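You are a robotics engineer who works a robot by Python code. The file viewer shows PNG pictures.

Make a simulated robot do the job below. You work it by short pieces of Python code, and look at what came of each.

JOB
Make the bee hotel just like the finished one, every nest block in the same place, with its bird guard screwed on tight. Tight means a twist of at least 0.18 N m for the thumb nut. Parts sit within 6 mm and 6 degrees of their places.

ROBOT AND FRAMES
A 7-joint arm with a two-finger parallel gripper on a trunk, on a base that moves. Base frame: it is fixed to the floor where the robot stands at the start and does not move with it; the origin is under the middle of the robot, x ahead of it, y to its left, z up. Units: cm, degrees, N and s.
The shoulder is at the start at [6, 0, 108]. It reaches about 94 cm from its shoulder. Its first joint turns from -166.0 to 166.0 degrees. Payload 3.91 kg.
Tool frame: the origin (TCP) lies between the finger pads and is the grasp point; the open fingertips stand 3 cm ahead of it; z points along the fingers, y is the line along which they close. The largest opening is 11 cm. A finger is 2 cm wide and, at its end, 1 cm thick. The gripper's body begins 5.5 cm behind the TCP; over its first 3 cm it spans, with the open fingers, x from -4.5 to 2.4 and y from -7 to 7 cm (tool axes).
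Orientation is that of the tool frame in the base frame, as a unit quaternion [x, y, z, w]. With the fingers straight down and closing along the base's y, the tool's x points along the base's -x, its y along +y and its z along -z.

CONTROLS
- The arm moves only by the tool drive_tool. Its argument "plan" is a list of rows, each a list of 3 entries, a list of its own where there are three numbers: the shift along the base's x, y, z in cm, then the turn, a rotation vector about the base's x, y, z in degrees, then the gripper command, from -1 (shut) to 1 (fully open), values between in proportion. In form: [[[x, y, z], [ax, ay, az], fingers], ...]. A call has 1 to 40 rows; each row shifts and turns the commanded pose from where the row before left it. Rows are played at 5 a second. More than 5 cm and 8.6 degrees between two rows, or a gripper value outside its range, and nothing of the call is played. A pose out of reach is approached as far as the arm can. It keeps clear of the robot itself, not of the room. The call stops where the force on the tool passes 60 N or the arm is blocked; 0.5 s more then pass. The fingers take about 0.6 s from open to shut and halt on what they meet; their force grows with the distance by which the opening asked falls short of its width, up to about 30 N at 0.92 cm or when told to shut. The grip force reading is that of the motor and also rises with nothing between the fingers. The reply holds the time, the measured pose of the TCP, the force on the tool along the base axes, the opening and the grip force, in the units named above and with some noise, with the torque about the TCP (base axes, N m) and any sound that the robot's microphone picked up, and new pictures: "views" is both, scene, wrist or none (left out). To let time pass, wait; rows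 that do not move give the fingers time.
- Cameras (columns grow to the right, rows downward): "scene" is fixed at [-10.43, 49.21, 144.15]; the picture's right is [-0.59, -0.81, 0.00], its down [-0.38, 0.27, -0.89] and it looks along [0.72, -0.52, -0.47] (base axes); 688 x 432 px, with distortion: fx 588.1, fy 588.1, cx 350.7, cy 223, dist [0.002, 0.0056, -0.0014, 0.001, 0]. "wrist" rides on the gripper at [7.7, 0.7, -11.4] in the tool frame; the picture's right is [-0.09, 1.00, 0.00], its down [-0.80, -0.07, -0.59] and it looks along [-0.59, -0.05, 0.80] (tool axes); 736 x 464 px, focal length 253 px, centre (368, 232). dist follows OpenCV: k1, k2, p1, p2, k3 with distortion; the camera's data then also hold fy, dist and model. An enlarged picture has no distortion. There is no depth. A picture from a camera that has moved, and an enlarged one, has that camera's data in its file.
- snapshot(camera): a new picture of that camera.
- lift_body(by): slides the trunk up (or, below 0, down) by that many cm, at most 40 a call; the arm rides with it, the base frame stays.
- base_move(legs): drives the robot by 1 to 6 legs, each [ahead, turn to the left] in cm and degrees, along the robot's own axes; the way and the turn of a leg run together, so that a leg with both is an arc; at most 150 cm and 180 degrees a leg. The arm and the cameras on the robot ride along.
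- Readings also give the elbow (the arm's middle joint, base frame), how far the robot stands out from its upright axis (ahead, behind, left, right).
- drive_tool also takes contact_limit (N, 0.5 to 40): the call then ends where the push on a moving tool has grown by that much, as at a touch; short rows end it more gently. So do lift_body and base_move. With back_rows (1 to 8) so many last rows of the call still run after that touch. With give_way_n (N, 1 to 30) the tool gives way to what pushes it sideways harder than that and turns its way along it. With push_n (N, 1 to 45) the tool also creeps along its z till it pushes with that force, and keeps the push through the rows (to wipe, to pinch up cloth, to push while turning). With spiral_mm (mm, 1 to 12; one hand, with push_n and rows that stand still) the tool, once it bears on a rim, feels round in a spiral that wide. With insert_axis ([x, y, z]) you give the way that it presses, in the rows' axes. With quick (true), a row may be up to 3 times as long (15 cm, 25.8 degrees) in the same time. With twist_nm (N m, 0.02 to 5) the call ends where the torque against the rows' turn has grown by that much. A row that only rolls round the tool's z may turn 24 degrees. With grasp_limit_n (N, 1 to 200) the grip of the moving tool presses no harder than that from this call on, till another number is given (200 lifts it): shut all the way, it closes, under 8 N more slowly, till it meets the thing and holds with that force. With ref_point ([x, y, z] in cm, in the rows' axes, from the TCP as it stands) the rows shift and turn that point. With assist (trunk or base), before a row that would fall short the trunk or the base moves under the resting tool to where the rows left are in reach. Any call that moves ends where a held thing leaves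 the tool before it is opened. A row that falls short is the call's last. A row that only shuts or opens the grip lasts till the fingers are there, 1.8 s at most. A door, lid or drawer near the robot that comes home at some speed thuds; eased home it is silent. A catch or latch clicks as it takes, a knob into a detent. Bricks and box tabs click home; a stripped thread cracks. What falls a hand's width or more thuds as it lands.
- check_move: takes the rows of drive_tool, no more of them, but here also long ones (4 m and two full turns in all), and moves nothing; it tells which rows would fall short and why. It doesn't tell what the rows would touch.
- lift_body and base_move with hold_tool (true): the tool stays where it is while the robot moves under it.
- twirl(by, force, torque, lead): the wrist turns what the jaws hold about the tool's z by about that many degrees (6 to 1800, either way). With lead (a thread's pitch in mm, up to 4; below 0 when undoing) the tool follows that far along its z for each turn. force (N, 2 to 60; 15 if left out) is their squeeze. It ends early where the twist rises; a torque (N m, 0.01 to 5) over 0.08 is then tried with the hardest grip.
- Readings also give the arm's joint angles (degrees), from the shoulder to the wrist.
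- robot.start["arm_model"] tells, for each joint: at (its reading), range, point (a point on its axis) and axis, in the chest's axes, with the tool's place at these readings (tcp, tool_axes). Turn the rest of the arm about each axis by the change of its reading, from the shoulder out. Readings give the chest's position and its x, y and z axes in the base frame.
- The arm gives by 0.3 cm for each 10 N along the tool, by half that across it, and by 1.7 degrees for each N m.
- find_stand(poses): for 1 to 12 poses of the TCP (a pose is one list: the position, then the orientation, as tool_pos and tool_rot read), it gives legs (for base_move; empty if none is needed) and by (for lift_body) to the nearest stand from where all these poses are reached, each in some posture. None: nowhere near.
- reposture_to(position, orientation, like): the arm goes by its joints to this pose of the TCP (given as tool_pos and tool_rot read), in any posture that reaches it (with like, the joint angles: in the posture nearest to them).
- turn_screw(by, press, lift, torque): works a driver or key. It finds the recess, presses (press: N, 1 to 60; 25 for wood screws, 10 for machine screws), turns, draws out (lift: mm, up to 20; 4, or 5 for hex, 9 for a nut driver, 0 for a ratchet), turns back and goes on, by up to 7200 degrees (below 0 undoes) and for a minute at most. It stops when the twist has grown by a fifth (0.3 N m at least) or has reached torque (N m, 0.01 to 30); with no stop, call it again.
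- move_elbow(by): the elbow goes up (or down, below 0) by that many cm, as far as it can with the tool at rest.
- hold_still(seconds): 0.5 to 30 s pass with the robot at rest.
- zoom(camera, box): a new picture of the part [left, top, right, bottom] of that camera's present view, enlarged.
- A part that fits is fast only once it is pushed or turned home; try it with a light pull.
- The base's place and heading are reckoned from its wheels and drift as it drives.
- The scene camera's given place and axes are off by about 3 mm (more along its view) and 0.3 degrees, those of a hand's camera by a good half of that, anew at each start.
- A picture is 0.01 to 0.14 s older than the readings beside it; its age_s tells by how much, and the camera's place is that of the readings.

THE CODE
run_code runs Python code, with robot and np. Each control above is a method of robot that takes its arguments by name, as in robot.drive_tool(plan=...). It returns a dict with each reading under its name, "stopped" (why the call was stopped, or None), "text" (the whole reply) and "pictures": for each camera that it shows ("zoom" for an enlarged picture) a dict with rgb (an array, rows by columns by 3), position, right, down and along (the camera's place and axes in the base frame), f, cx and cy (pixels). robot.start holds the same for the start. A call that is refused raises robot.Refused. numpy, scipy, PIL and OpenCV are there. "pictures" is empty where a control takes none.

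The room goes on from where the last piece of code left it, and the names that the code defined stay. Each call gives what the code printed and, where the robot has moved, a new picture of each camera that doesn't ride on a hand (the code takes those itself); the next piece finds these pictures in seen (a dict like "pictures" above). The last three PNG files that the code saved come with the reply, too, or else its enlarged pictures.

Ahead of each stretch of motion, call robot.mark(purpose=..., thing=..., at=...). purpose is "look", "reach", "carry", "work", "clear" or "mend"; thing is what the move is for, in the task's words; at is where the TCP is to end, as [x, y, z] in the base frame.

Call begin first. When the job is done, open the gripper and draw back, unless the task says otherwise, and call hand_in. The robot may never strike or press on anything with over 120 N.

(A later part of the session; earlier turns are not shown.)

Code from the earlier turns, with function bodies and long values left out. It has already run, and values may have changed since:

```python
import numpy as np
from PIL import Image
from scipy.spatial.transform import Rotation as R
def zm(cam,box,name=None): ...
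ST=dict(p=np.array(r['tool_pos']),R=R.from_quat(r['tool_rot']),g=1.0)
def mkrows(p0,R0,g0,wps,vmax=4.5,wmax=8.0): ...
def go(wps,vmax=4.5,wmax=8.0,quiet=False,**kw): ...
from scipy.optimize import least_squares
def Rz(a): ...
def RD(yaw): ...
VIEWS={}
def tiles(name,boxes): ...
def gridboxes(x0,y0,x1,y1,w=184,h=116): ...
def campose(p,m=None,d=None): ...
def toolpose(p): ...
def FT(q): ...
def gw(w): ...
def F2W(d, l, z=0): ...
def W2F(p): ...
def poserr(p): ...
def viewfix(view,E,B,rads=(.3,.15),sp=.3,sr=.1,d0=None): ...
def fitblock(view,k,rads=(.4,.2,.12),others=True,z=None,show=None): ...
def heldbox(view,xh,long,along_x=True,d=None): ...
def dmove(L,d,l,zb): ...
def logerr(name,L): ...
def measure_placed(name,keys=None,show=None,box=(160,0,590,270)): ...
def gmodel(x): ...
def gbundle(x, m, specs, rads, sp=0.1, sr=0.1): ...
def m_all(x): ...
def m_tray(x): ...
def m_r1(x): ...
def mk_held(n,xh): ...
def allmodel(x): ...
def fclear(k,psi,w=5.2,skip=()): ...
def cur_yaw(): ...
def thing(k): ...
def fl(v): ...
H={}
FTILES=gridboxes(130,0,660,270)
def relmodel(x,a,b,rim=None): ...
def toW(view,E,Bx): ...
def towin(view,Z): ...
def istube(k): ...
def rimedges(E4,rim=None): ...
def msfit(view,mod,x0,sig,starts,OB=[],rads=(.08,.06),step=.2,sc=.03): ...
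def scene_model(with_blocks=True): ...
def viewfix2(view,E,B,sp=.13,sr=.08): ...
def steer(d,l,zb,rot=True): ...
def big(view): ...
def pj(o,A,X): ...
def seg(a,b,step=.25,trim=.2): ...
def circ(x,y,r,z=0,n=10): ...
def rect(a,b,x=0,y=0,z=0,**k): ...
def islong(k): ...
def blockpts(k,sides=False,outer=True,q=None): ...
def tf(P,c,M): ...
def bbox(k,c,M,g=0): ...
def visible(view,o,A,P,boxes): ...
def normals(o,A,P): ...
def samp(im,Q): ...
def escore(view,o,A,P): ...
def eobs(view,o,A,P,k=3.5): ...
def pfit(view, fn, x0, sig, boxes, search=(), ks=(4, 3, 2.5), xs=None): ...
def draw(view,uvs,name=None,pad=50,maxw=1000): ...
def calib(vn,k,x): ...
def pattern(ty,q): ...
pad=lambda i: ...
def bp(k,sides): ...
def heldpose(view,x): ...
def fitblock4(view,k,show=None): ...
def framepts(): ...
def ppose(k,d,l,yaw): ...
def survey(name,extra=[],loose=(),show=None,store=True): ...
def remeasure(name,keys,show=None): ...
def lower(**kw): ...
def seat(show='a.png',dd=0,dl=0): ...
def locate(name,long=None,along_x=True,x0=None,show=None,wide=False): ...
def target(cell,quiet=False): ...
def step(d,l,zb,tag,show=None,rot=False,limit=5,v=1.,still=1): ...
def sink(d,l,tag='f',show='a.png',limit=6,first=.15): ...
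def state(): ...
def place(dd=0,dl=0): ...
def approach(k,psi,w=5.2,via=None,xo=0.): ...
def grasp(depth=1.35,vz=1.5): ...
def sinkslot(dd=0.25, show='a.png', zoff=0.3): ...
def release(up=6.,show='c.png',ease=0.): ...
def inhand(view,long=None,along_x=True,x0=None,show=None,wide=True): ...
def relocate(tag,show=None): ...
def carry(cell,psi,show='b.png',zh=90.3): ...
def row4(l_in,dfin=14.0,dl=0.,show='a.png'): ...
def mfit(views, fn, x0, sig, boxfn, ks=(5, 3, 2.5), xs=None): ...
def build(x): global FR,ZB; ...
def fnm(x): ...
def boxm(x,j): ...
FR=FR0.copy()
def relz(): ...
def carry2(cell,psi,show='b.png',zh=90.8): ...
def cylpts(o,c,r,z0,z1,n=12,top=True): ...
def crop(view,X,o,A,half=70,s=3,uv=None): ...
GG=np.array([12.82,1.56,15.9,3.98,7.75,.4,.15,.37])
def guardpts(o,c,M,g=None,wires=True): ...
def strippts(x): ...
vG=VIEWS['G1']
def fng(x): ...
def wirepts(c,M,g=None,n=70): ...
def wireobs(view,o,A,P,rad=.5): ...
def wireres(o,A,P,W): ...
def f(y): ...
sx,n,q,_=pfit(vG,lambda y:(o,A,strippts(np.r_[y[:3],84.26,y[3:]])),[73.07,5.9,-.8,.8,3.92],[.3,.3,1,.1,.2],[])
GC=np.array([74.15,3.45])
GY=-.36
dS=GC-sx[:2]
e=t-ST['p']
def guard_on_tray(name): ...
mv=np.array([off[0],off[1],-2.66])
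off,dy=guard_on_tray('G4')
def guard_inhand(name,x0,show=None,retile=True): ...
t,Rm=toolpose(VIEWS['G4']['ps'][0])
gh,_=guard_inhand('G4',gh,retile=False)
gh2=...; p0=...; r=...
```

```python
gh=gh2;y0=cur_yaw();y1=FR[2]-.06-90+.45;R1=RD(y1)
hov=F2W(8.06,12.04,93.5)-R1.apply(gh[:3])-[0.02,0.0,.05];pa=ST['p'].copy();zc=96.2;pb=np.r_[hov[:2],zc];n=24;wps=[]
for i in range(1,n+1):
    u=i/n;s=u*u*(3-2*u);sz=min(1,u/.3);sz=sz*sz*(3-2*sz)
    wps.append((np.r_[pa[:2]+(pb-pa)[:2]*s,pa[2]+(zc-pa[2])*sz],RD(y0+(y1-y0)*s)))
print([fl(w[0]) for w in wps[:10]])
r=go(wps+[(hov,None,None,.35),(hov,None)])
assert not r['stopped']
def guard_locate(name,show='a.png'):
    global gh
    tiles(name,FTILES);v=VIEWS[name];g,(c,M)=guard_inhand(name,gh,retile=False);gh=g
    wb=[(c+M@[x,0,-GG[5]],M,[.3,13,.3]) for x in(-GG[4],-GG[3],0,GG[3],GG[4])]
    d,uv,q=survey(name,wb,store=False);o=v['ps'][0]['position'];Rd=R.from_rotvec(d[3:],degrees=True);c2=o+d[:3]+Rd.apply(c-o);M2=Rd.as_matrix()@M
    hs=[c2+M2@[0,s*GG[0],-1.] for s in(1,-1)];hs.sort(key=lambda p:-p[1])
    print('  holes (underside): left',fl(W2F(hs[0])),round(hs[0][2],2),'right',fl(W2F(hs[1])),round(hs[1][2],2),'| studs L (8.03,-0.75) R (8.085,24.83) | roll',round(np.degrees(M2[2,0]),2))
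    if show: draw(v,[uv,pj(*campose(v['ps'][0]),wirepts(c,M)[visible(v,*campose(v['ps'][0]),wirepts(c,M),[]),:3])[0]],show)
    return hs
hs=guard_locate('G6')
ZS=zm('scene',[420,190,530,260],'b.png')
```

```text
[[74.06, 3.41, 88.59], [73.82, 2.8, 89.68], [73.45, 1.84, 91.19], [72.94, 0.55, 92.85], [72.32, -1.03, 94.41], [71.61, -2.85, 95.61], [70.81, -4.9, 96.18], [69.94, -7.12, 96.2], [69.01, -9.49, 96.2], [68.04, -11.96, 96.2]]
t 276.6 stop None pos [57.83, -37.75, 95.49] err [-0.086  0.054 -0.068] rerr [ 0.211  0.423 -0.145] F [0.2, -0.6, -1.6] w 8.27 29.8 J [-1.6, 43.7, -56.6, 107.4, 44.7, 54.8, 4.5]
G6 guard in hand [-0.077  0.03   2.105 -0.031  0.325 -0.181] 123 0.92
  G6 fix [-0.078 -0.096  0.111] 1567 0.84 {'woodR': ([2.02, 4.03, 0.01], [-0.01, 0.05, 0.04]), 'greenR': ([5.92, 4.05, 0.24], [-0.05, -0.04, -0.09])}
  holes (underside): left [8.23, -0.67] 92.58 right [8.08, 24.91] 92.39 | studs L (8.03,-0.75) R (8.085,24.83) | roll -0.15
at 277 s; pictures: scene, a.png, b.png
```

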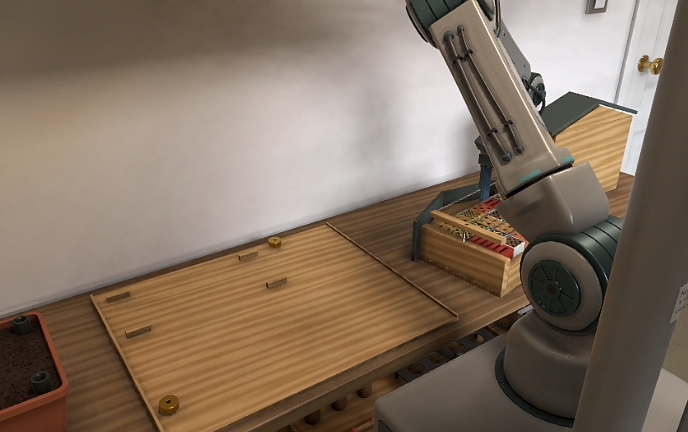

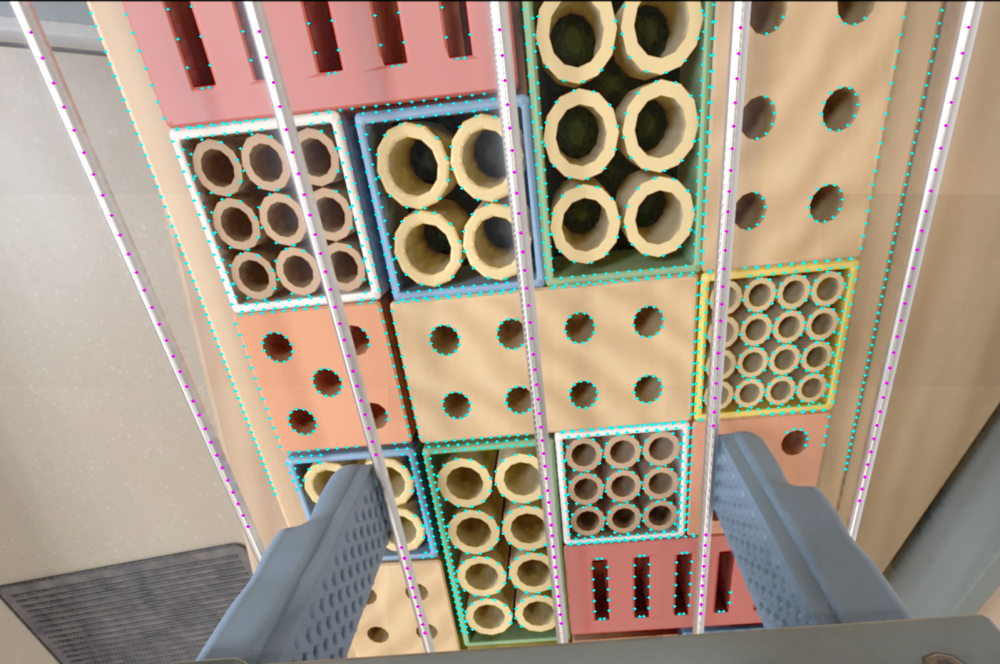

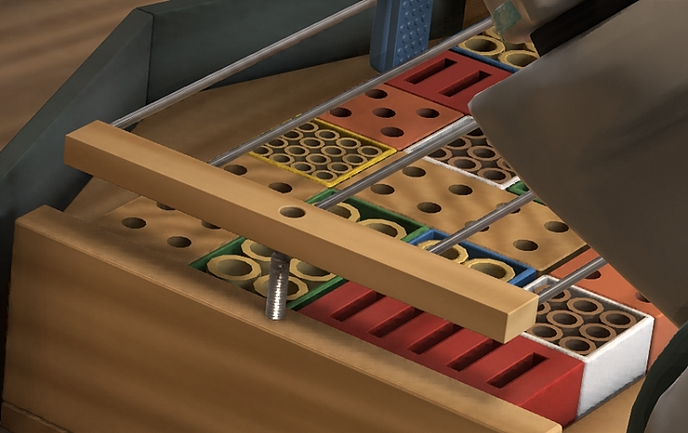

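```python
SL=F2W(8.04,-.75);SR=F2W(8.075,24.83)
def gsteer(hs):
    cen=(SL+SR)/2-(hs[0]+hs[1])/2*[1,1,0];a=(SL-SR)[:2];b=(hs[0]-hs[1])[:2]
    return cen,np.degrees(np.arctan2(a[1],a[0])-np.arctan2(b[1],b[0])),np.degrees((hs[0][2]-hs[1][2])/25.6)
cen,dyaw,tilt=gsteer(hs);print(cen,dyaw,tilt)
p0=ST['p'].copy();Rc=Rz(dyaw)*R.from_rotvec(Rz(FR[2]).apply([-tilt*.6,0,0]),degrees=True)
r=go([(p0+cen+[0,0,-.28],Rc*ST['R']),(p0+cen+[0,0,-.28],None)])
hs=guard_locate('G7',None);print(gsteer(hs))
ZS=zm('scene',[420,190,530,260],'b.png')
```

```text
[0.08  0.094 0.   ] -0.41435520407271514 0.43702721110914977
t 277.2 stop None pos [57.8, -37.7, 95.28] err [-0.196  0.01   0.002] rerr [ 0.023 -0.063 -0.302] F [-0.1, -0.2, -1.5] w 8.27 30.3 J [-1.7, 43.7, -56.4, 107.9, 45.3, 53.9, 4.6]
G7 guard in hand [-0.077  0.026  2.108 -0.1    0.325 -0.156] 118 0.99
  G7 fix [ 0.063 -0.041  0.02 ] 1596 0.83 {'woodR': ([2.02, 4.04, 0.02], [-0.01, 0.05, 0.05]), 'greenR': ([5.92, 4.04, 0.22], [-0.06, -0.05, -0.11])}
  holes (underside): left [8.01, -0.72] 92.23 right [8.1, 24.86] 92.24 | studs L (8.03,-0.75) R (8.085,24.83) | roll 0.26
(array([-0.009,  0.025,  0.   ]), np.float64(0.1292461376994436), np.float64(-0.021000562801716922))
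at 277 s; pictures: scene, b.png
```

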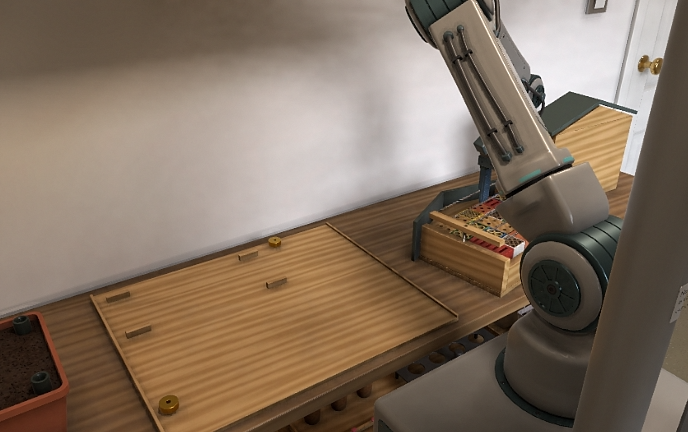

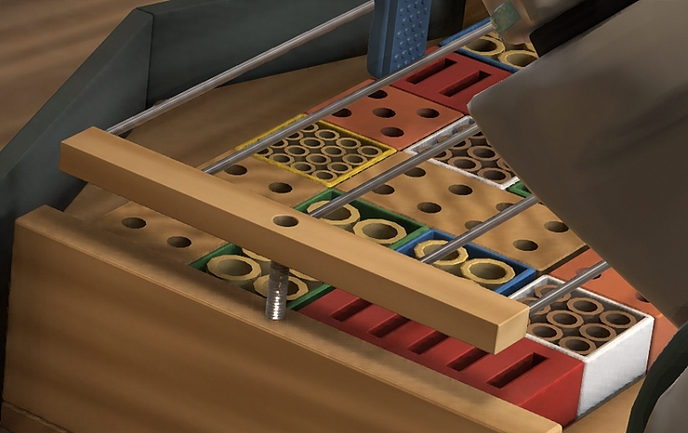

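```python
p0=ST['p'].copy()
r=go([(p0+[0,.01,-.9],None,None,.3),(p0+[0,.01,-2.42],None,None,.5),(p0+[0,.01,-2.42],None),(p0+[0,.01,-2.42],None)],contact_limit=3)
print(r.get('mean force'),r['torque'])
hs=guard_locate('G8','a.png')
ZS=zm('scene',[420,190,530,260],'b.png')
```

```text
t 278.2 stop stopped in row 2: the force on the tool changed by as much as was asked; the commanded pose now lies on the row's line, as far along as the tool got pos [57.97, -37.57, 95.24] err [0. 0. 0.] rerr [0. 0. 0.] F [-0.2, 1.1, -1.4] w 8.27 29.7 J [-1.6, 43.8, -56.3, 107.9, 45.4, 53.9, 4.6]
None [0.03, 0.03, 0.02]
G8 guard in hand [-0.077  0.025  2.106 -0.113  0.293 -0.146] 115 1.01
  G8 fix [ 0.083 -0.048  0.067] 1546 0.85 {'woodR': ([2.02, 4.04, 0.01], [-0.01, 0.05, 0.04]), 'greenR': ([5.92, 4.04, 0.25], [-0.05, -0.05, -0.09])}
  holes (underside): left [7.99, -0.75] 92.11 right [8.04, 24.83] 92.1 | studs L (8.03,-0.75) R (8.085,24.83) | roll 0.24
at 278 s; pictures: scene, a.png, b.png
```

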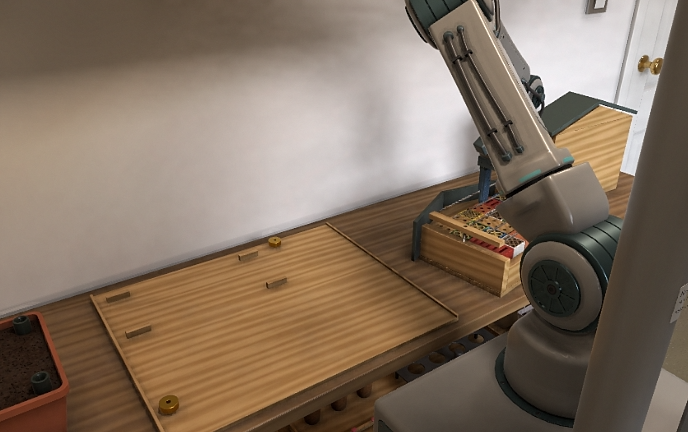

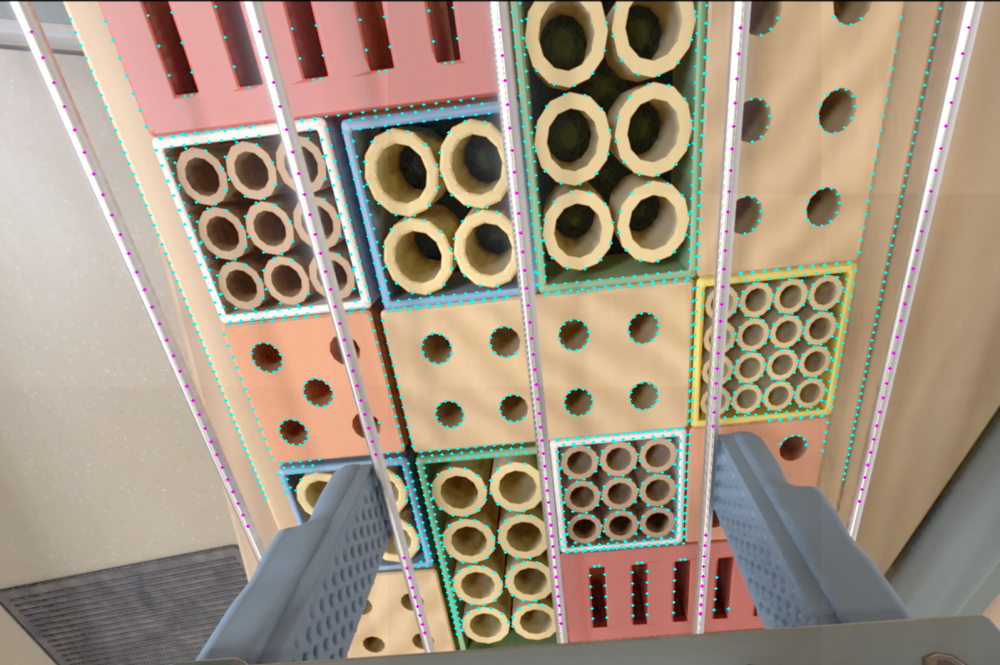

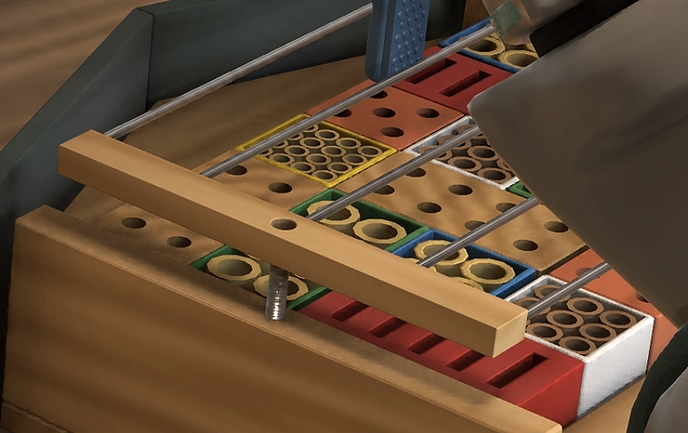

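```python
p0=ST['p'].copy();cen,dyaw,tilt=gsteer(hs);print(cen,dyaw)
r=go([(p0+cen*.8+[0,0,-.15],None),(p0+cen*.8+[0,0,-.9],None,None,.2),(p0+cen*.8+[0,0,-.9],None),(p0+cen*.8+[0,0,-.9],None)],contact_limit=6)
print(r.get('mean force'),r['torque'])
hs=guard_locate('G9',None)
ZS=zm('scene',[420,190,530,260],'b.png')
```

```text
[-0.043 -0.009  0.   ] 0.03575931284291716
t 279.7 stop None pos [57.93, -37.54, 94.14] err [-0.006  0.038 -0.2  ] rerr [ 0.162  0.011 -0.075] F [-0.5, 4.0, 0.6] w 8.27 30.0 J [-1.0, 44.5, -55.3, 108.1, 46.2, 53.1, 4.1]
[-0.84, 3.54, 0.55] [0.03, 0.04, -0.02]
G9 guard in hand [-0.077  0.026  2.103 -0.13   0.045 -0.143] 105 0.55
  G9 fix [ 0.041 -0.156  0.017] 1357 0.83 {'greenR': ([5.93, 4.06, 0.22], [-0.04, -0.03, -0.12])}
  holes (underside): left [8.0, -0.74] 91.19 right [8.1, 24.84] 91.24 | studs L (8.03,-0.75) R (8.085,24.83) | roll 0.24
at 280 s; pictures: scene, b.png
```

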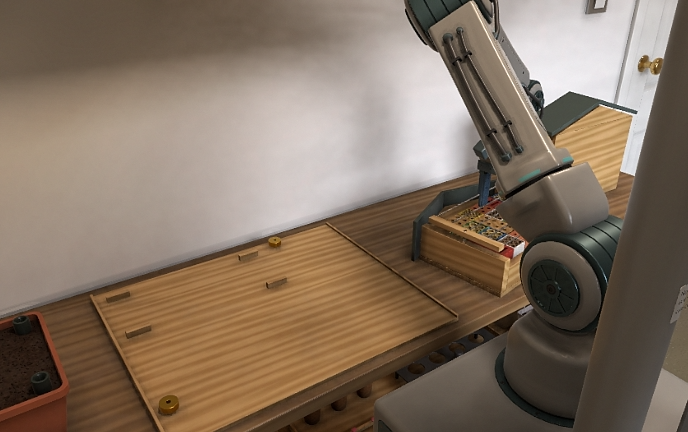

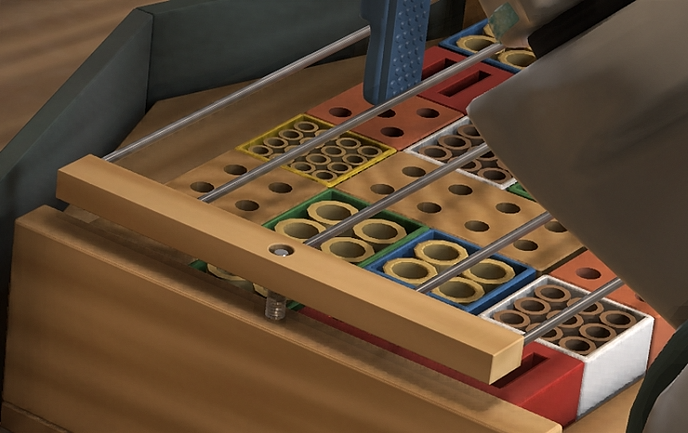

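```python
p0=ST['p'].copy();mv=np.array([-.01,.08,-1.42])
r=go([(p0+mv*[1,1,.2],None),(p0+mv,None,None,.4),(p0+mv,None),(p0+mv,None)],contact_limit=7)
print(r.get('mean force'),r['torque'])
hs=guard_locate('G10',None)
if max(hs[0][2],hs[1][2])<90.05:
    p0=ST['p'].copy();robot.mark(purpose='clear',thing='bird guard',at=fl(p0+[0,0,6]))
    r=go([(p0,None,gw(9.0)),(p0,None),(p0+[0,0,6],None,gw(9.0),3)])
    V=tiles('G11',FTILES);Image.fromarray(V[0]['rgb']).save('a.png')
ZS=zm('scene',[420,190,530,260],'b.png')
ZN=zm('scene',[148,390,190,420],'c.png')
```

```text
t 281.1 stop None pos [57.92, -37.61, 92.95] err [-0.006 -0.112  0.03 ] rerr [ 0.075  0.087 -0.   ] F [0.8, -2.2, 3.2] w 8.27 30.6 J [-0.3, 45.4, -54.1, 108.6, 47.2, 51.5, 3.4]
[1.15, -0.19, 4.44] [0.0, -0.18, 0.2]
G10 guard in hand [-0.077  0.03   2.101 -0.025  0.332 -0.199] 95 1.11
  G10 fix [-0.008 -0.128  0.008] 1094 0.84 {'woodR': ([2.0, 4.04, 0.06], [-0.03, 0.05, 0.09]), 'greenR': ([5.92, 4.04, 0.23], [-0.05, -0.05, -0.11])}
  holes (underside): left [8.07, -0.8] 90.0 right [8.11, 24.78] 90.0 | studs L (8.03,-0.75) R (8.085,24.83) | roll -0.02
t 283.1 stop None pos [57.87, -37.43, 98.7] err [-0.056  0.068 -0.22 ] rerr [-0.    -0.    -0.075] F [-0.2, -0.5, 0.8] w 8.99 0.0 J [-3.5, 40.3, -58.8, 106.6, 41.0, 57.1, 7.8]
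at 283 s; pictures: scene, a.png, b.png, c.png
```

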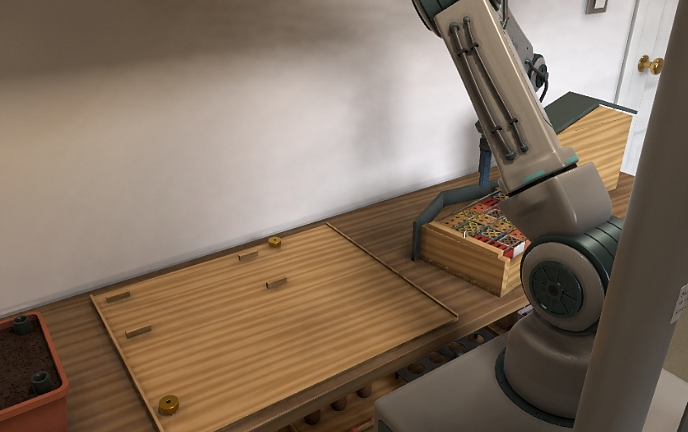

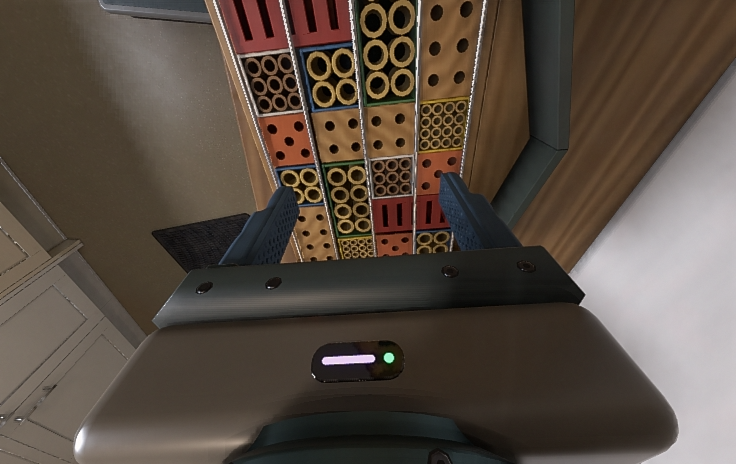

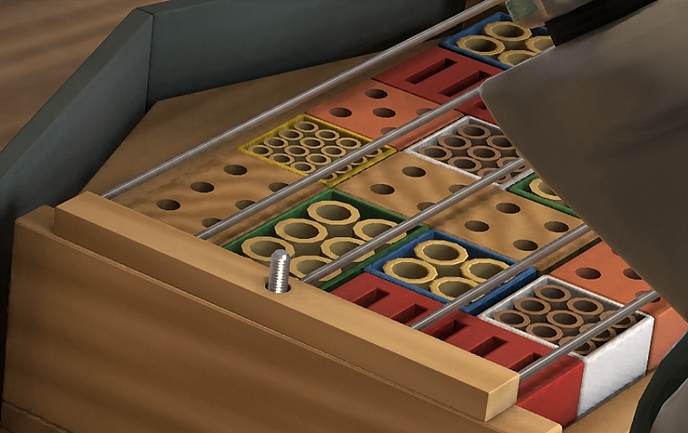

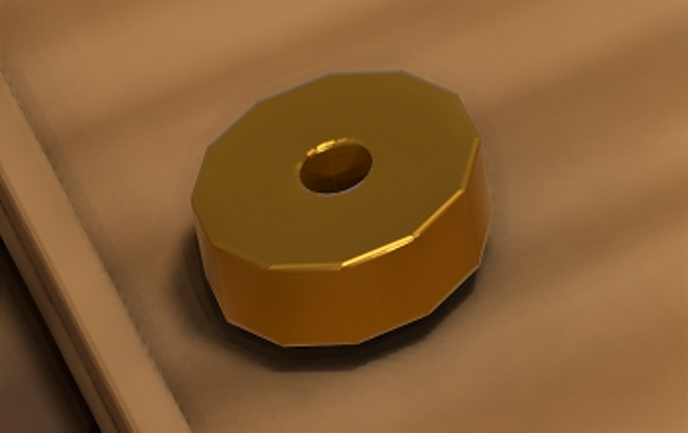

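```python
def nutpts(Rr=1.3,rh=.3,hh=1.0,lower=True):
    P=[circ(0,0,rh,0,24)];a=np.arange(13)*np.pi/6;V=np.c_[np.cos(a+np.pi/12),np.sin(a+np.pi/12)]
    for i in range(12):
        tn=V[i+1]-V[i];tn/=np.linalg.norm(tn)
        for t in(.2,.4,.6,.8):
            q=(V[i]+(V[i+1]-V[i])*t)*Rr;P.append([[*q,0,*tn,0]])
            if lower:P.append([[*q,-hh,*tn,0]])
    return np.vstack(P)
def nutbox(c,M,Rr=1.3,hh=1.0): return [(c-M[:,2]*hh/2,M@Rz(a).as_matrix(),[Rr*.966,Rr*.259+.04,hh/2]) for a in range(0,180,30)]
vs=[VIEWS['G1'],VIEWS['G5']]
def fnn(y):
    out=[]
    for v,d in zip(vs,(np.zeros(6),np.r_[y[7:10],0,0,0])):
        out.append((*campose(v['ps'][0],None,d),tf(nutpts(*y[4:7]),y[[0,1,3]],Rz(y[2]).as_matrix())))
    return out
y0=np.r_[86.0,-.95,0,84.6,1.3,.3,1.0,0,0,0]
o,A=campose(vs[0]['ps'][0]);y1,n,q,uv=pfit(vs[0],lambda y:(o,A,tf(nutpts(),np.r_[y[:2],84.6],Rz(y[2]).as_matrix())),[86,-.95,0],[.5,.5,30],nutbox(np.array([86,-.95,84.6]),np.eye(3)),[[(0,.4,.04),(1,.4,.04)],[(2,15,2.5)]]);print(y1,n,q)
o,A=campose(vs[1]['ps'][0]);y2,n,q,uv=pfit(vs[1],lambda y:(o,A,tf(nutpts(),np.r_[y[:2],84.6],Rz(y[2]).as_matrix())),y1,[.5,.5,2],nutbox(np.r_[y1[:2],84.6],Rz(y1[2]).as_matrix()),[[(0,.4,.04),(1,.4,.04)]]);print(y2,n,q)
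y0[:3]=y1;ys=y0.copy();ys[7:9]=y1[:2]-y2[:2]
yn,q,uvs=mfit(vs,fnn,y0,[.3,.3,5,.2,.1,.05,.2,.1,.1,.08],lambda y,i:nutbox(y[[0,1,3]],Rz(y[2]).as_matrix(),y[4],y[6]),ks=(6,4,3,2.5),xs=ys);print(yn,q)
a=draw(vs[0],[uvs[0]],pad=40);b_=draw(vs[1],[uvs[1]],pad=40);hh=max(a.shape[0],b_.shape[0]);pad=lambda i:np.pad(i,((0,hh-i.shape[0]),(0,0),(0,0)))
Image.fromarray(np.hstack([pad(a),pad(b_)])).save('a.png')
_=zm('scene',[452,222,482,242],'b.png');_=zm('scene',[258,230,292,252],'c.png')
```

```text
[86.041 -0.944 -3.756] 97 0.9
[85.904 -0.667 -3.782] 74 0.85
[86.126 -1.023 -4.06  84.414  1.342  0.323  0.983  0.042 -0.139  0.07 ] [0.97, 0.99]
at 283 s; pictures: a.png, b.png, c.png
```

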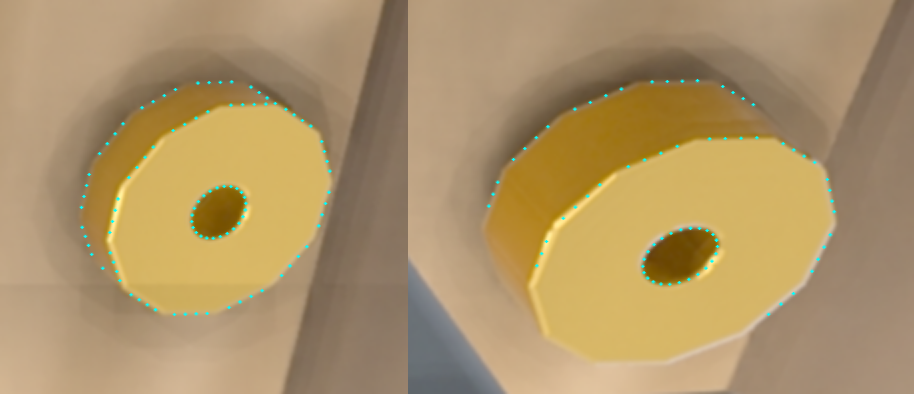

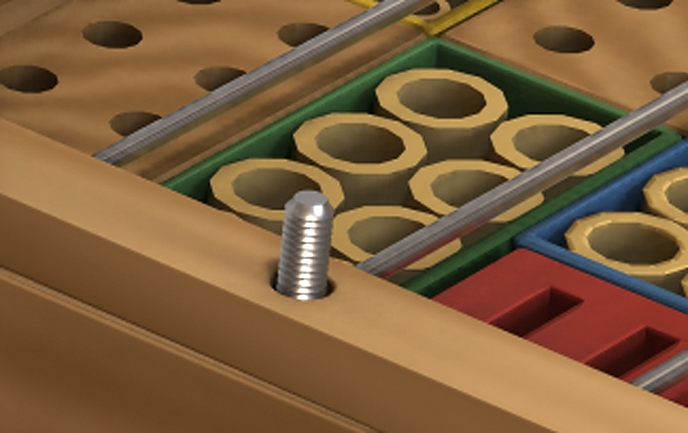

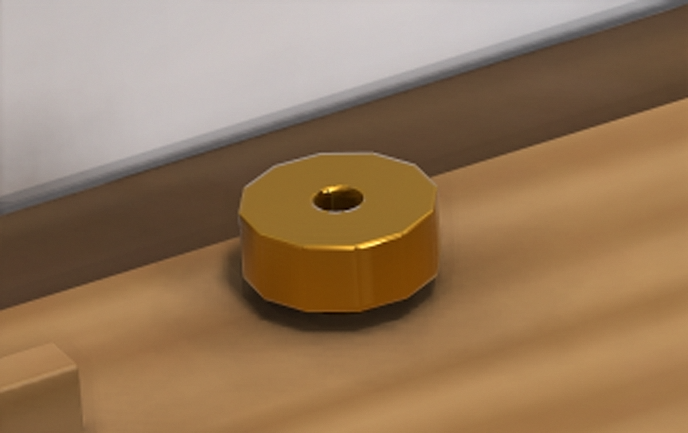

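```python
def wallpts(y):
    t=np.linspace(-22,24,220);return np.c_[y[0]+np.tan(np.radians(y[2]))*t,t,np.full(220,y[1]),np.full(220,np.tan(np.radians(y[2]))),np.ones(220),np.zeros(220)]
vw=['G1','h_blueR','h_blueM','h_whiteB']
for n in vw:
    v=VIEWS[n];o,A=campose(v['ps'][0])
    for z in(82.2,82.45):
        y,nn,q,uv=pfit(v,lambda y:(o,A,wallpts([y[0],z,.7])),[91.6],[2],[],[[(0,1.2,.04)]]);print(n,z,y,nn,q,'cam',o)
v=VIEWS['G1'];o,A=campose(v['ps'][0]);y,nn,q,uv=pfit(v,lambda y:(o,A,wallpts([y[0],82.3,.7])),[91.6],[2],[],[[(0,1.2,.04)]]);draw(v,[uv],'a.png',pad=200)
```

```text
G1 82.2 [92.42] 95 0.83 cam [ 73.967   8.429 109.801]
G1 82.45 [92.253] 94 0.86 cam [ 73.967   8.429 109.801]
h_blueR 82.2 [92.28] 39 0.54 cam [ 77.281  -7.307 105.201]
h_blueR 82.45 [92.093] 39 0.44 cam [ 77.281  -7.307 105.201]
h_blueM 82.2 [91.995] 40 0.7 cam [ 77.512  11.236 105.341]
h_blueM 82.45 [91.836] 40 0.7 cam [ 77.512  11.236 105.341]
h_whiteB 82.2 [92.057] 102 0.99 cam [ 77.241  17.24  105.141]
h_whiteB 82.45 [91.893] 101 0.98 cam [ 77.241  17.24  105.141]
at 283 s; pictures: a.png
```

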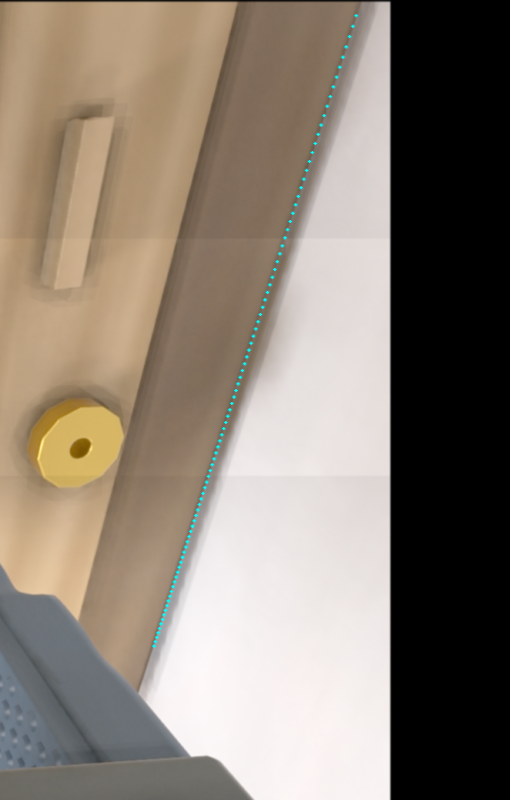

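```python
NR,NH,NT=1.342,.323,.983;NP=nutpts(NR,NH,NT)
def nutfit(name,c0,ph0,show='a.png',sz=.08):
    tiles(name,gridboxes(270,110,460,270));v=VIEWS[name];o,A=campose(v['ps'][0])
    fn=lambda y:(o,A,tf(NP,y[[0,1,3]],Rz(y[2]).as_matrix()));y0=np.r_[c0[:2],ph0,c0[2]]
    y,n,q,uv=pfit(v,fn,y0,[.5,.5,20,sz],nutbox(np.array(c0),Rz(ph0).as_matrix()),[[(0,.6,.04),(1,.6,.04)],[(2,15,2.5),(3,.1,.1)],[(0,.04,.04),(1,.04,.04)]])
    y,n,q,uv=pfit(v,fn,y0,[.5,.5,20,sz],nutbox(y[[0,1,3]],Rz(y[2]).as_matrix()),xs=y)
    t,Rm=toolpose(v['ps'][0]);xv=Rm.apply([-1,0,0]);dy=(y[2]-np.degrees(np.arctan2(xv[1],xv[0]))+15)%30-15
    off=y[[0,1,3]]-t;print(name,'nut',y,n,q,'nut-tcp',off,'tool axes',Rm.inv().apply(off),'dyaw',round(dy,2))
    if show: draw(v,[uv],show,pad=90)
    return y,off,dy,q
N1=np.array([86.1,-1.0,84.42])
robot.mark(purpose='reach',thing='thumb nut',at=fl([*N1[:2],86.3]))
r=go([(np.array([72,-16,98.]),RD(-28),gw(6)),(np.array([82.5,-4.6,94.5]),RD(-4),gw(4.2)),(np.r_[N1[:2]+[-.1,0],91.2],None,None,3),(np.r_[N1[:2]+[-.05,0],88.9],None,None,1.2),(np.r_[N1[:2]+[-.05,0],88.9],None)])
y,off,dy,q=nutfit('n1h',N1,-4)
```

```text
t 286.8 stop None pos [85.96, -1.12, 88.72] err [-0.09 -0.12 -0.18] rerr [-0.115  0.004 -0.128] F [-0.7, 0.3, 0.0] w 4.22 0.0 J [-22.4, 61.9, -34.0, 65.9, 34.0, 61.5, -9.8]
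n1h nut [86.111 -1.187 -4.99  84.381] 98 0.95 nut-tcp [ 0.196  0.15  -4.516] tool axes [-0.17   0.177  4.516] dyaw -0.95
at 287 s; pictures: scene, a.png
```

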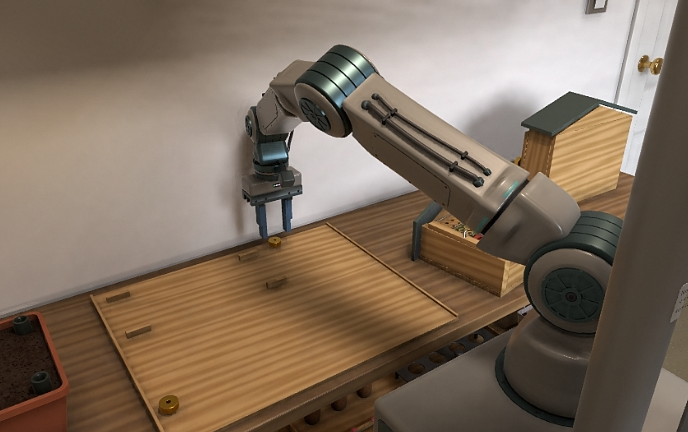

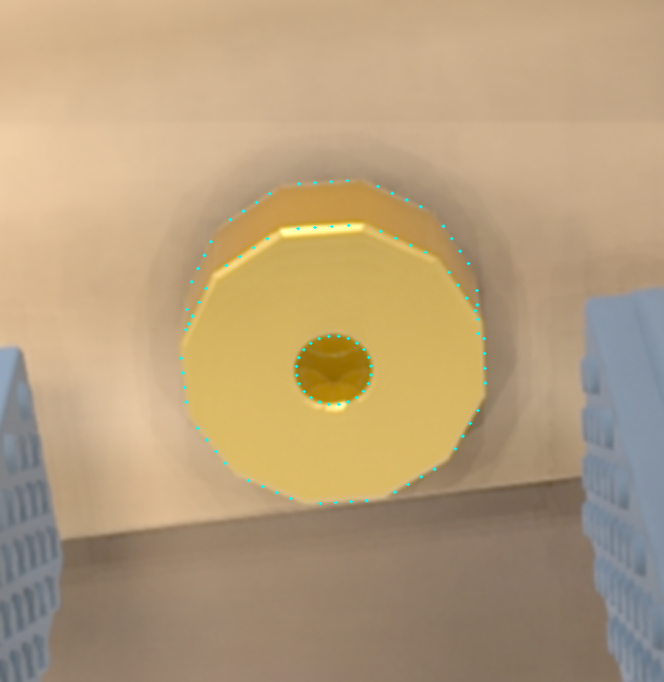

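```python
def nutgrasp(tag,y,off,dy):
    p0=ST['p'].copy();mv=np.r_[off[:2],off[2]+1.8]
    r=go([(p0+mv*[1,1,.45],Rz(dy)*ST['R'],gw(3.6),1.3),(p0+mv,None,None,.8),(p0+mv,None)])
    y,off,dy,q=nutfit(tag+'g',y[[0,1,3]],y[2],None)
    p0=ST['p'].copy();mv=np.r_[off[:2]*(np.linalg.norm(off[:2])>.06),np.clip(off[2]+1.8,-.25,0)*(off[2]<-1.9)]
    r=go([(p0+mv,None,gw(2.9)),(p0+mv,None,gw(1.75)),(p0+mv,None),(p0+mv,None)])
    return r
def nut_inhand(name,x0,show='b.png',retile=True):
    if retile: tiles(name,gridboxes(270,110,460,270))
    v=VIEWS[name];o,A=campose(v['ps'][0]);x0=np.array(x0,float)
    x,n,q,uv=pfit(v,lambda x:(o,A,tf(NP,*heldpose(v,x))),x0,[.2,.04,.15,1,1.5,3],nutbox(*heldpose(v,x0)),[[(0,.3,.03),(2,.3,.075)]],ks=(5,4,3,2.5))
    print(name,'nut in hand',x,n,q);H['uv']=uv
    if show: draw(v,[uv],show,pad=90)
    return x
r=nutgrasp('n1',y,off,dy)
nh=nut_inhand('n1c',[0,.02,1.8,0,0,0])
```

```text
t 287.7 stop None pos [86.08, -0.97, 86.0] err [-0.166 -0.12  -0.184] rerr [-0.119 -0.11   0.023] F [0.3, -0.4, 0.6] w 3.58 0.0 J [-22.0, 64.4, -33.0, 65.4, 34.6, 59.4, -9.0]
n1g nut [86.235 -1.073 -4.544 84.304] 98 0.97 nut-tcp [ 0.024 -0.059 -1.77 ] tool axes [-0.024 -0.051  1.771] dyaw 0.38
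t 288.9 stop None pos [86.13, -1.03, 86.08] err [-0.14  -0.121 -0.104] rerr [-0.114  0.005  0.023] F [-0.2, -0.2, 0.4] w 2.51 24.2 J [-21.8, 64.4, -33.0, 65.1, 34.6, 59.6, -9.0]
n1c nut in hand [ 0.061  0.02   1.864 -0.113 -0.144 -0.146] 64 0.92
at 289 s; pictures: scene, b.png
```

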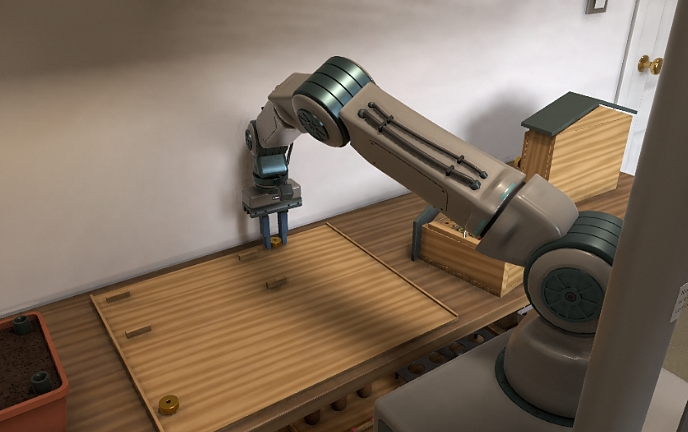

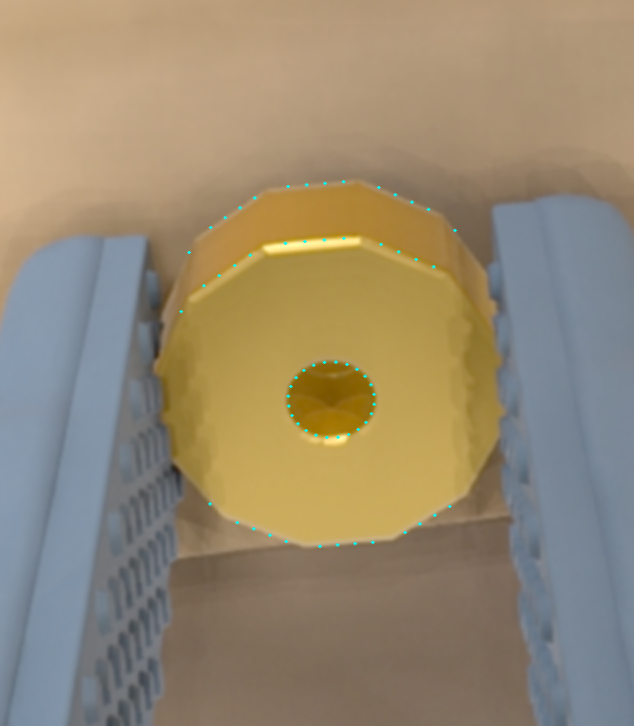

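```python
def smooth(pa,pb,y0,y1,n,zfrac=.35,r0=0.):
    w=[]
    for i in range(1,n+1):
        u=i/n;s=u*u*(3-2*u);sz=min(1,u/zfrac);sz=sz*sz*(3-2*sz);ur=max(0,(u-r0)/(1-r0));sr=.5*ur+.5*ur*ur*(3-2*ur)
        w.append((np.r_[pa[:2]+(pb-pa)[:2]*s,pa[2]+(pb[2]-pa[2])*sz],RD(y0+(y1-y0)*sr)))
    return w
y1=FR[2]+90;R1=RD(y1);hov=np.r_[SL[:2],92.7]-R1.apply(nh[:3]+[0,0,1.4])
robot.mark(purpose='carry',thing='thumb nut',at=fl([*SL[:2],95.2]))
p0=ST['p'].copy();pa=p0+[0,0,1.6]
wps=[(p0+[0,0,.5],None),(pa,None)]+smooth(pa,hov+[0,0,1.6],cur_yaw(),y1,21,.4,.2)
print(robot.check_move(plan=mkrows(ST['p'],ST['R'],ST['g'],wps,4.9,8.5))['text'])
print([fl([*w[0],np.degrees(np.arctan2(*w[1].apply([-1,0,0])[1::-1]))]) for w in wps[2:14]])
r=go(wps+[(hov,None,None,.8),(hov,None)],vmax=4.9,wmax=8.5)
assert not r['stopped']
def guardboxes():
    c=(SL+SR)/2+[0,0,90.69];M=Rz(FR[2]).as_matrix()
    return [(c+M@[x,0,-GG[5]],M,[.3,13,.3]) for x in(-GG[4],-GG[3],0,GG[3],GG[4])]+[(c+M@[0,s*GG[0],-.5],M,[8.1,.95,.55]) for s in(-1,1)]
def nut_locate(name,S,show='a.png'):
    global nh
    tiles(name,FTILES);v=VIEWS[name];nh=nut_inhand(name,nh,None,False);c,M=heldpose(v,nh)
    d,uv,q=survey(name,guardboxes()+nutbox(c,M,1.5),store=False);o=v['ps'][0]['position'];Rd=R.from_rotvec(d[3:],degrees=True);c2=o+d[:3]+Rd.apply(c-o);M2=Rd.as_matrix()@M;bot=c2-M2[:,2]*1.4
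    o2,A2=campose(v['ps'][0],None,d);P=np.vstack([circ(S[0],S[1],.29,90.69,16),circ(S[0],S[1],.29,91.9,16)])
    print('  nut bottom - stud',bot-np.r_[S[:2],92.0],'tilt',np.degrees(np.cross([0,0,1.],M2[:,2]))[:2])
    if show: Image.fromarray(crop(v,np.r_[S[:2],92.3],o2,A2,half=130,uv=np.vstack([pj(o2,A2,P[:,:3])[0],H['uv']]))).save(show)
    return bot-np.r_[S[:2],92.0],np.degrees(np.cross([0,0,1.],M2[:,2]))
e,tl=nut_locate('n1a',SL)
_=zm('scene',[435,205,495,245],'b.png')
```

```text
every row is in reach
[[86.07, -1.07, 88.17, -4.95], [85.5, -1.53, 89.18, -4.95], [84.6, -2.25, 90.64, -4.95], [83.4, -3.21, 92.32, -4.95], [81.96, -4.38, 94.05, -2.15], [80.29, -5.72, 95.62, 2.25], [78.45, -7.2, 96.84, 7.5], [76.48, -8.79, 97.5, 13.49], [74.4, -10.45, 97.56, 20.09], [72.27, -12.17, 97.56, 27.15], [70.12, -13.9, 97.56, 34.55], [67.98, -15.61, 97.56, 42.17]]
t 294.5 stop None pos [55.98, -25.28, 95.92] err [-0.137 -0.121 -0.044] rerr [ 0.012 -0.162 -0.165] F [-0.5, 0.7, 0.1] w 2.51 23.5 J [11.3, 20.7, -18.9, 124.4, 11.4, 36.3, -137.4]
n1a nut in hand [ 0.006  0.014  1.972 -0.123 -0.122 -0.633] 65 0.97
  n1a fix [-0.008 -0.088 -0.017] 829 0.85 {'woodR': ([1.99, 4.04, 0.04], [-0.03, 0.06, 0.06]), 'greenR': ([5.93, 4.06, 0.2], [-0.04, -0.03, -0.14])}
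  nut bottom - stud [-0.066 -0.247  0.581] tilt [ 0.116 -0.047]
at 295 s; pictures: scene, a.png, b.png
```

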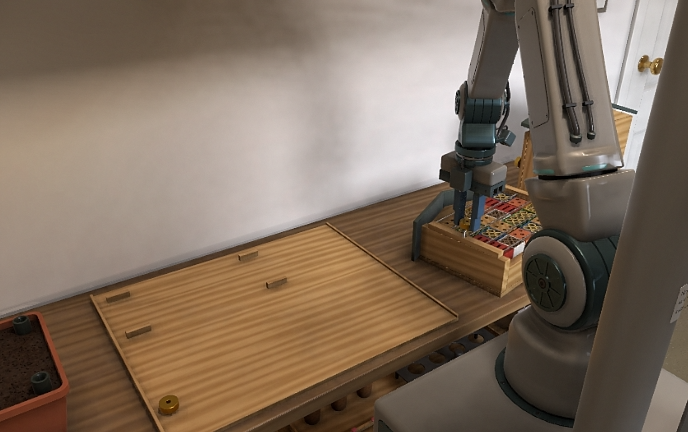

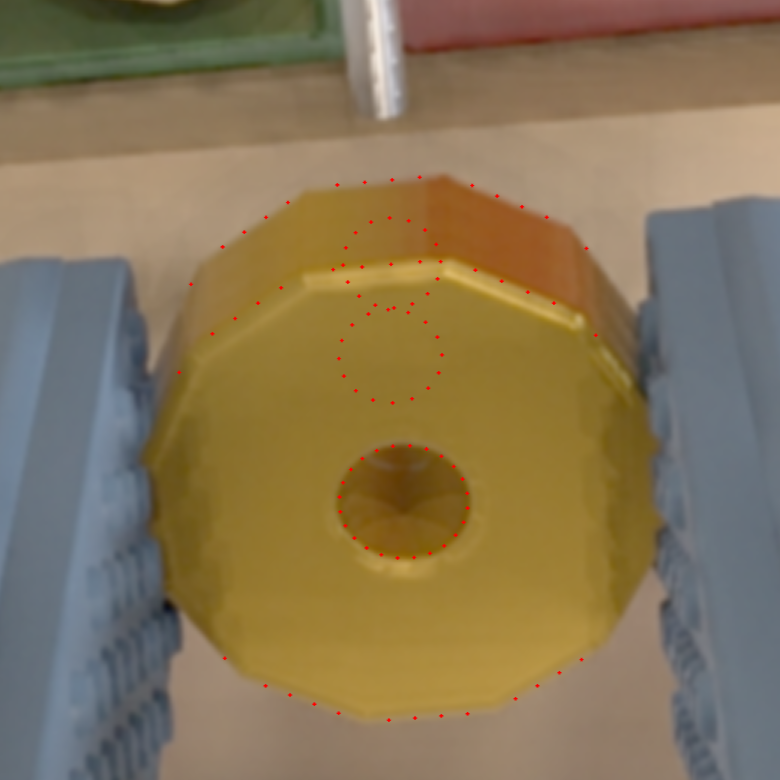

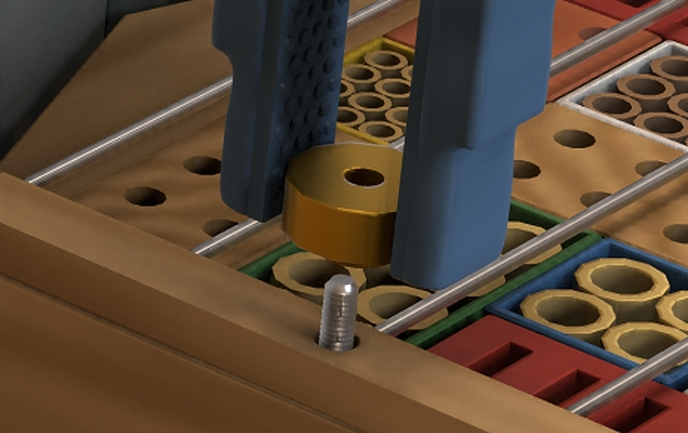

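```python
import inspect
e,tl=nut_locate('n1h2',SL)
print(e,tl)
p=zm('scene',[435,205,495,245],'b.png')
Image.fromarray(VIEWS['n1h2']['ps'][0]['rgb']).save('c.png')
```

```text
n1h2 nut in hand [-0.018  0.01   2.02  -0.143 -0.225 -0.903] 65 0.97
  n1h2 fix [-0.007 -0.087 -0.017] 829 0.85 {'woodR': ([1.99, 4.04, 0.04], [-0.03, 0.05, 0.07]), 'greenR': ([5.93, 4.06, 0.19], [-0.04, -0.03, -0.14])}
  nut bottom - stud [-0.066 -0.22   0.534] tilt [ 0.214 -0.012]
[-0.066 -0.22   0.534] [ 0.214 -0.012  0.   ]
at 295 s; pictures: a.png, b.png, c.png
```

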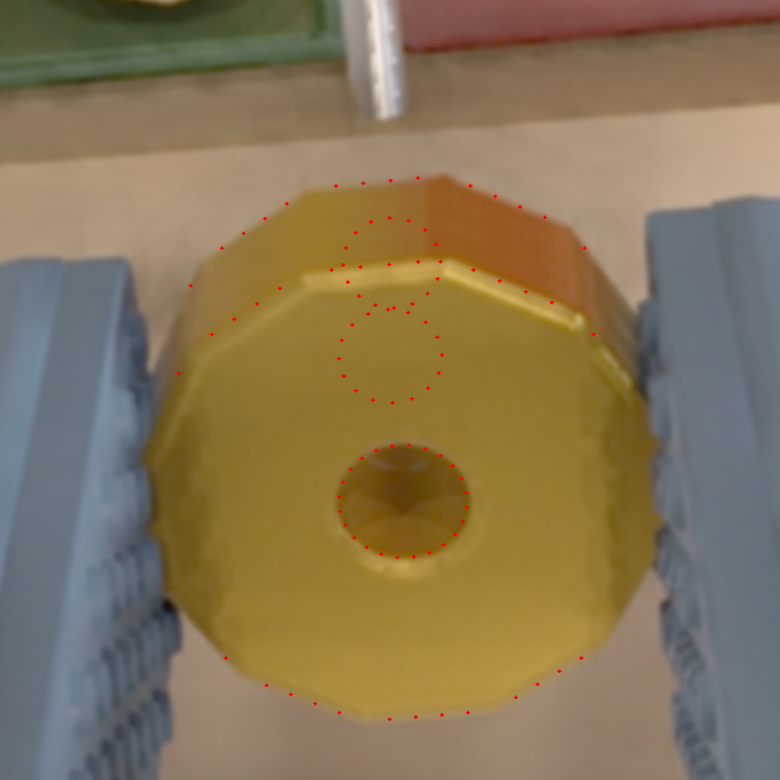

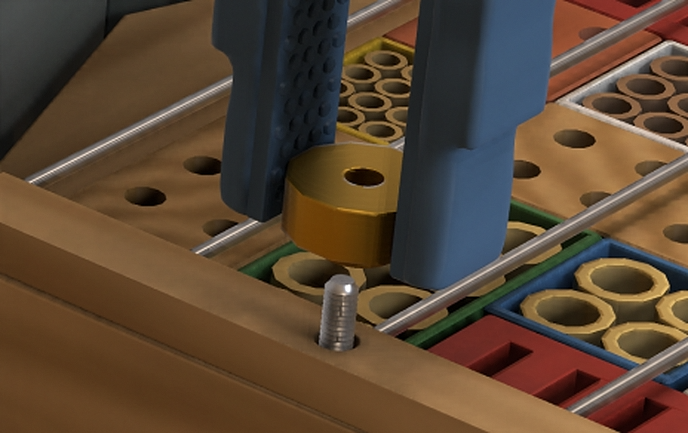

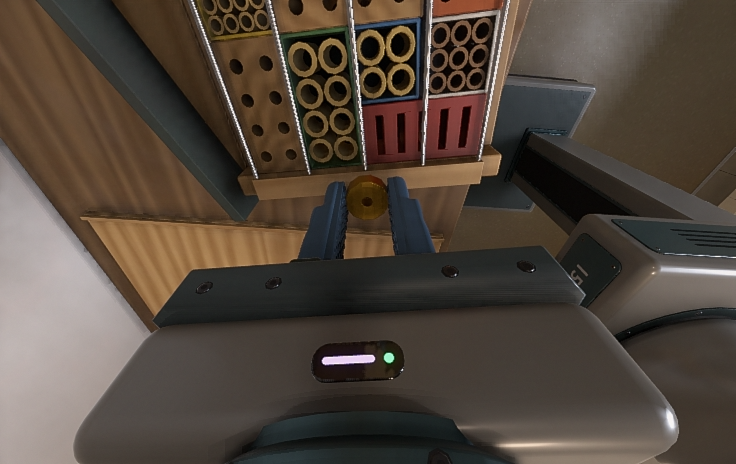

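```python
p=zm('scene',[450,212,480,242])
im=Image.fromarray(p['rgb']);print(im.size,{k:v for k,v in p.items() if k!='rgb'})
def pz(p,P):
    d=np.atleast_2d(P)-np.array(p['position']);z=d@np.array(p['along'])
    return np.c_[p['cx']+p['f']*(d@np.array(p['right']))/z,p['cy']+p['f']*(d@np.array(p['down']))/z]
from PIL import ImageDraw
S=np.r_[SL[:2],92.0]
print(pz(p,[S,S-[0,0,1.31],S+e+[0,0,1.4]]))
J=np.array([pz(p,S+v)[0]-pz(p,S)[0] for v in np.eye(3)]).T;print(J)
im=im.resize((im.width*2,im.height*2),Image.BICUBIC);dr=ImageDraw.Draw(im)
for x in range(0,im.width,100): dr.line([(x,0),(x,12)],fill='red');dr.text((x+2,12),str(x//2),fill='red')
im.save('a.png')
```

```text
(688, 433) {'position': array([-10.43,  49.21, 144.15]), 'right': array([-0.587, -0.81 ,  0.   ]), 'down': array([-0.377,  0.273, -0.885]), 'along': array([ 0.717, -0.519, -0.465]), 'f': 8470.8, 'cx': -1301.2, 'cy': 158.5, 'age_s': 0.07}
[[323.025 217.587]
 [314.124 305.576]
 [352.072  83.239]]
[[-55.109 -54.625   6.861]
 [-29.041  21.29  -67.822]]
at 295 s; pictures: a.png
```

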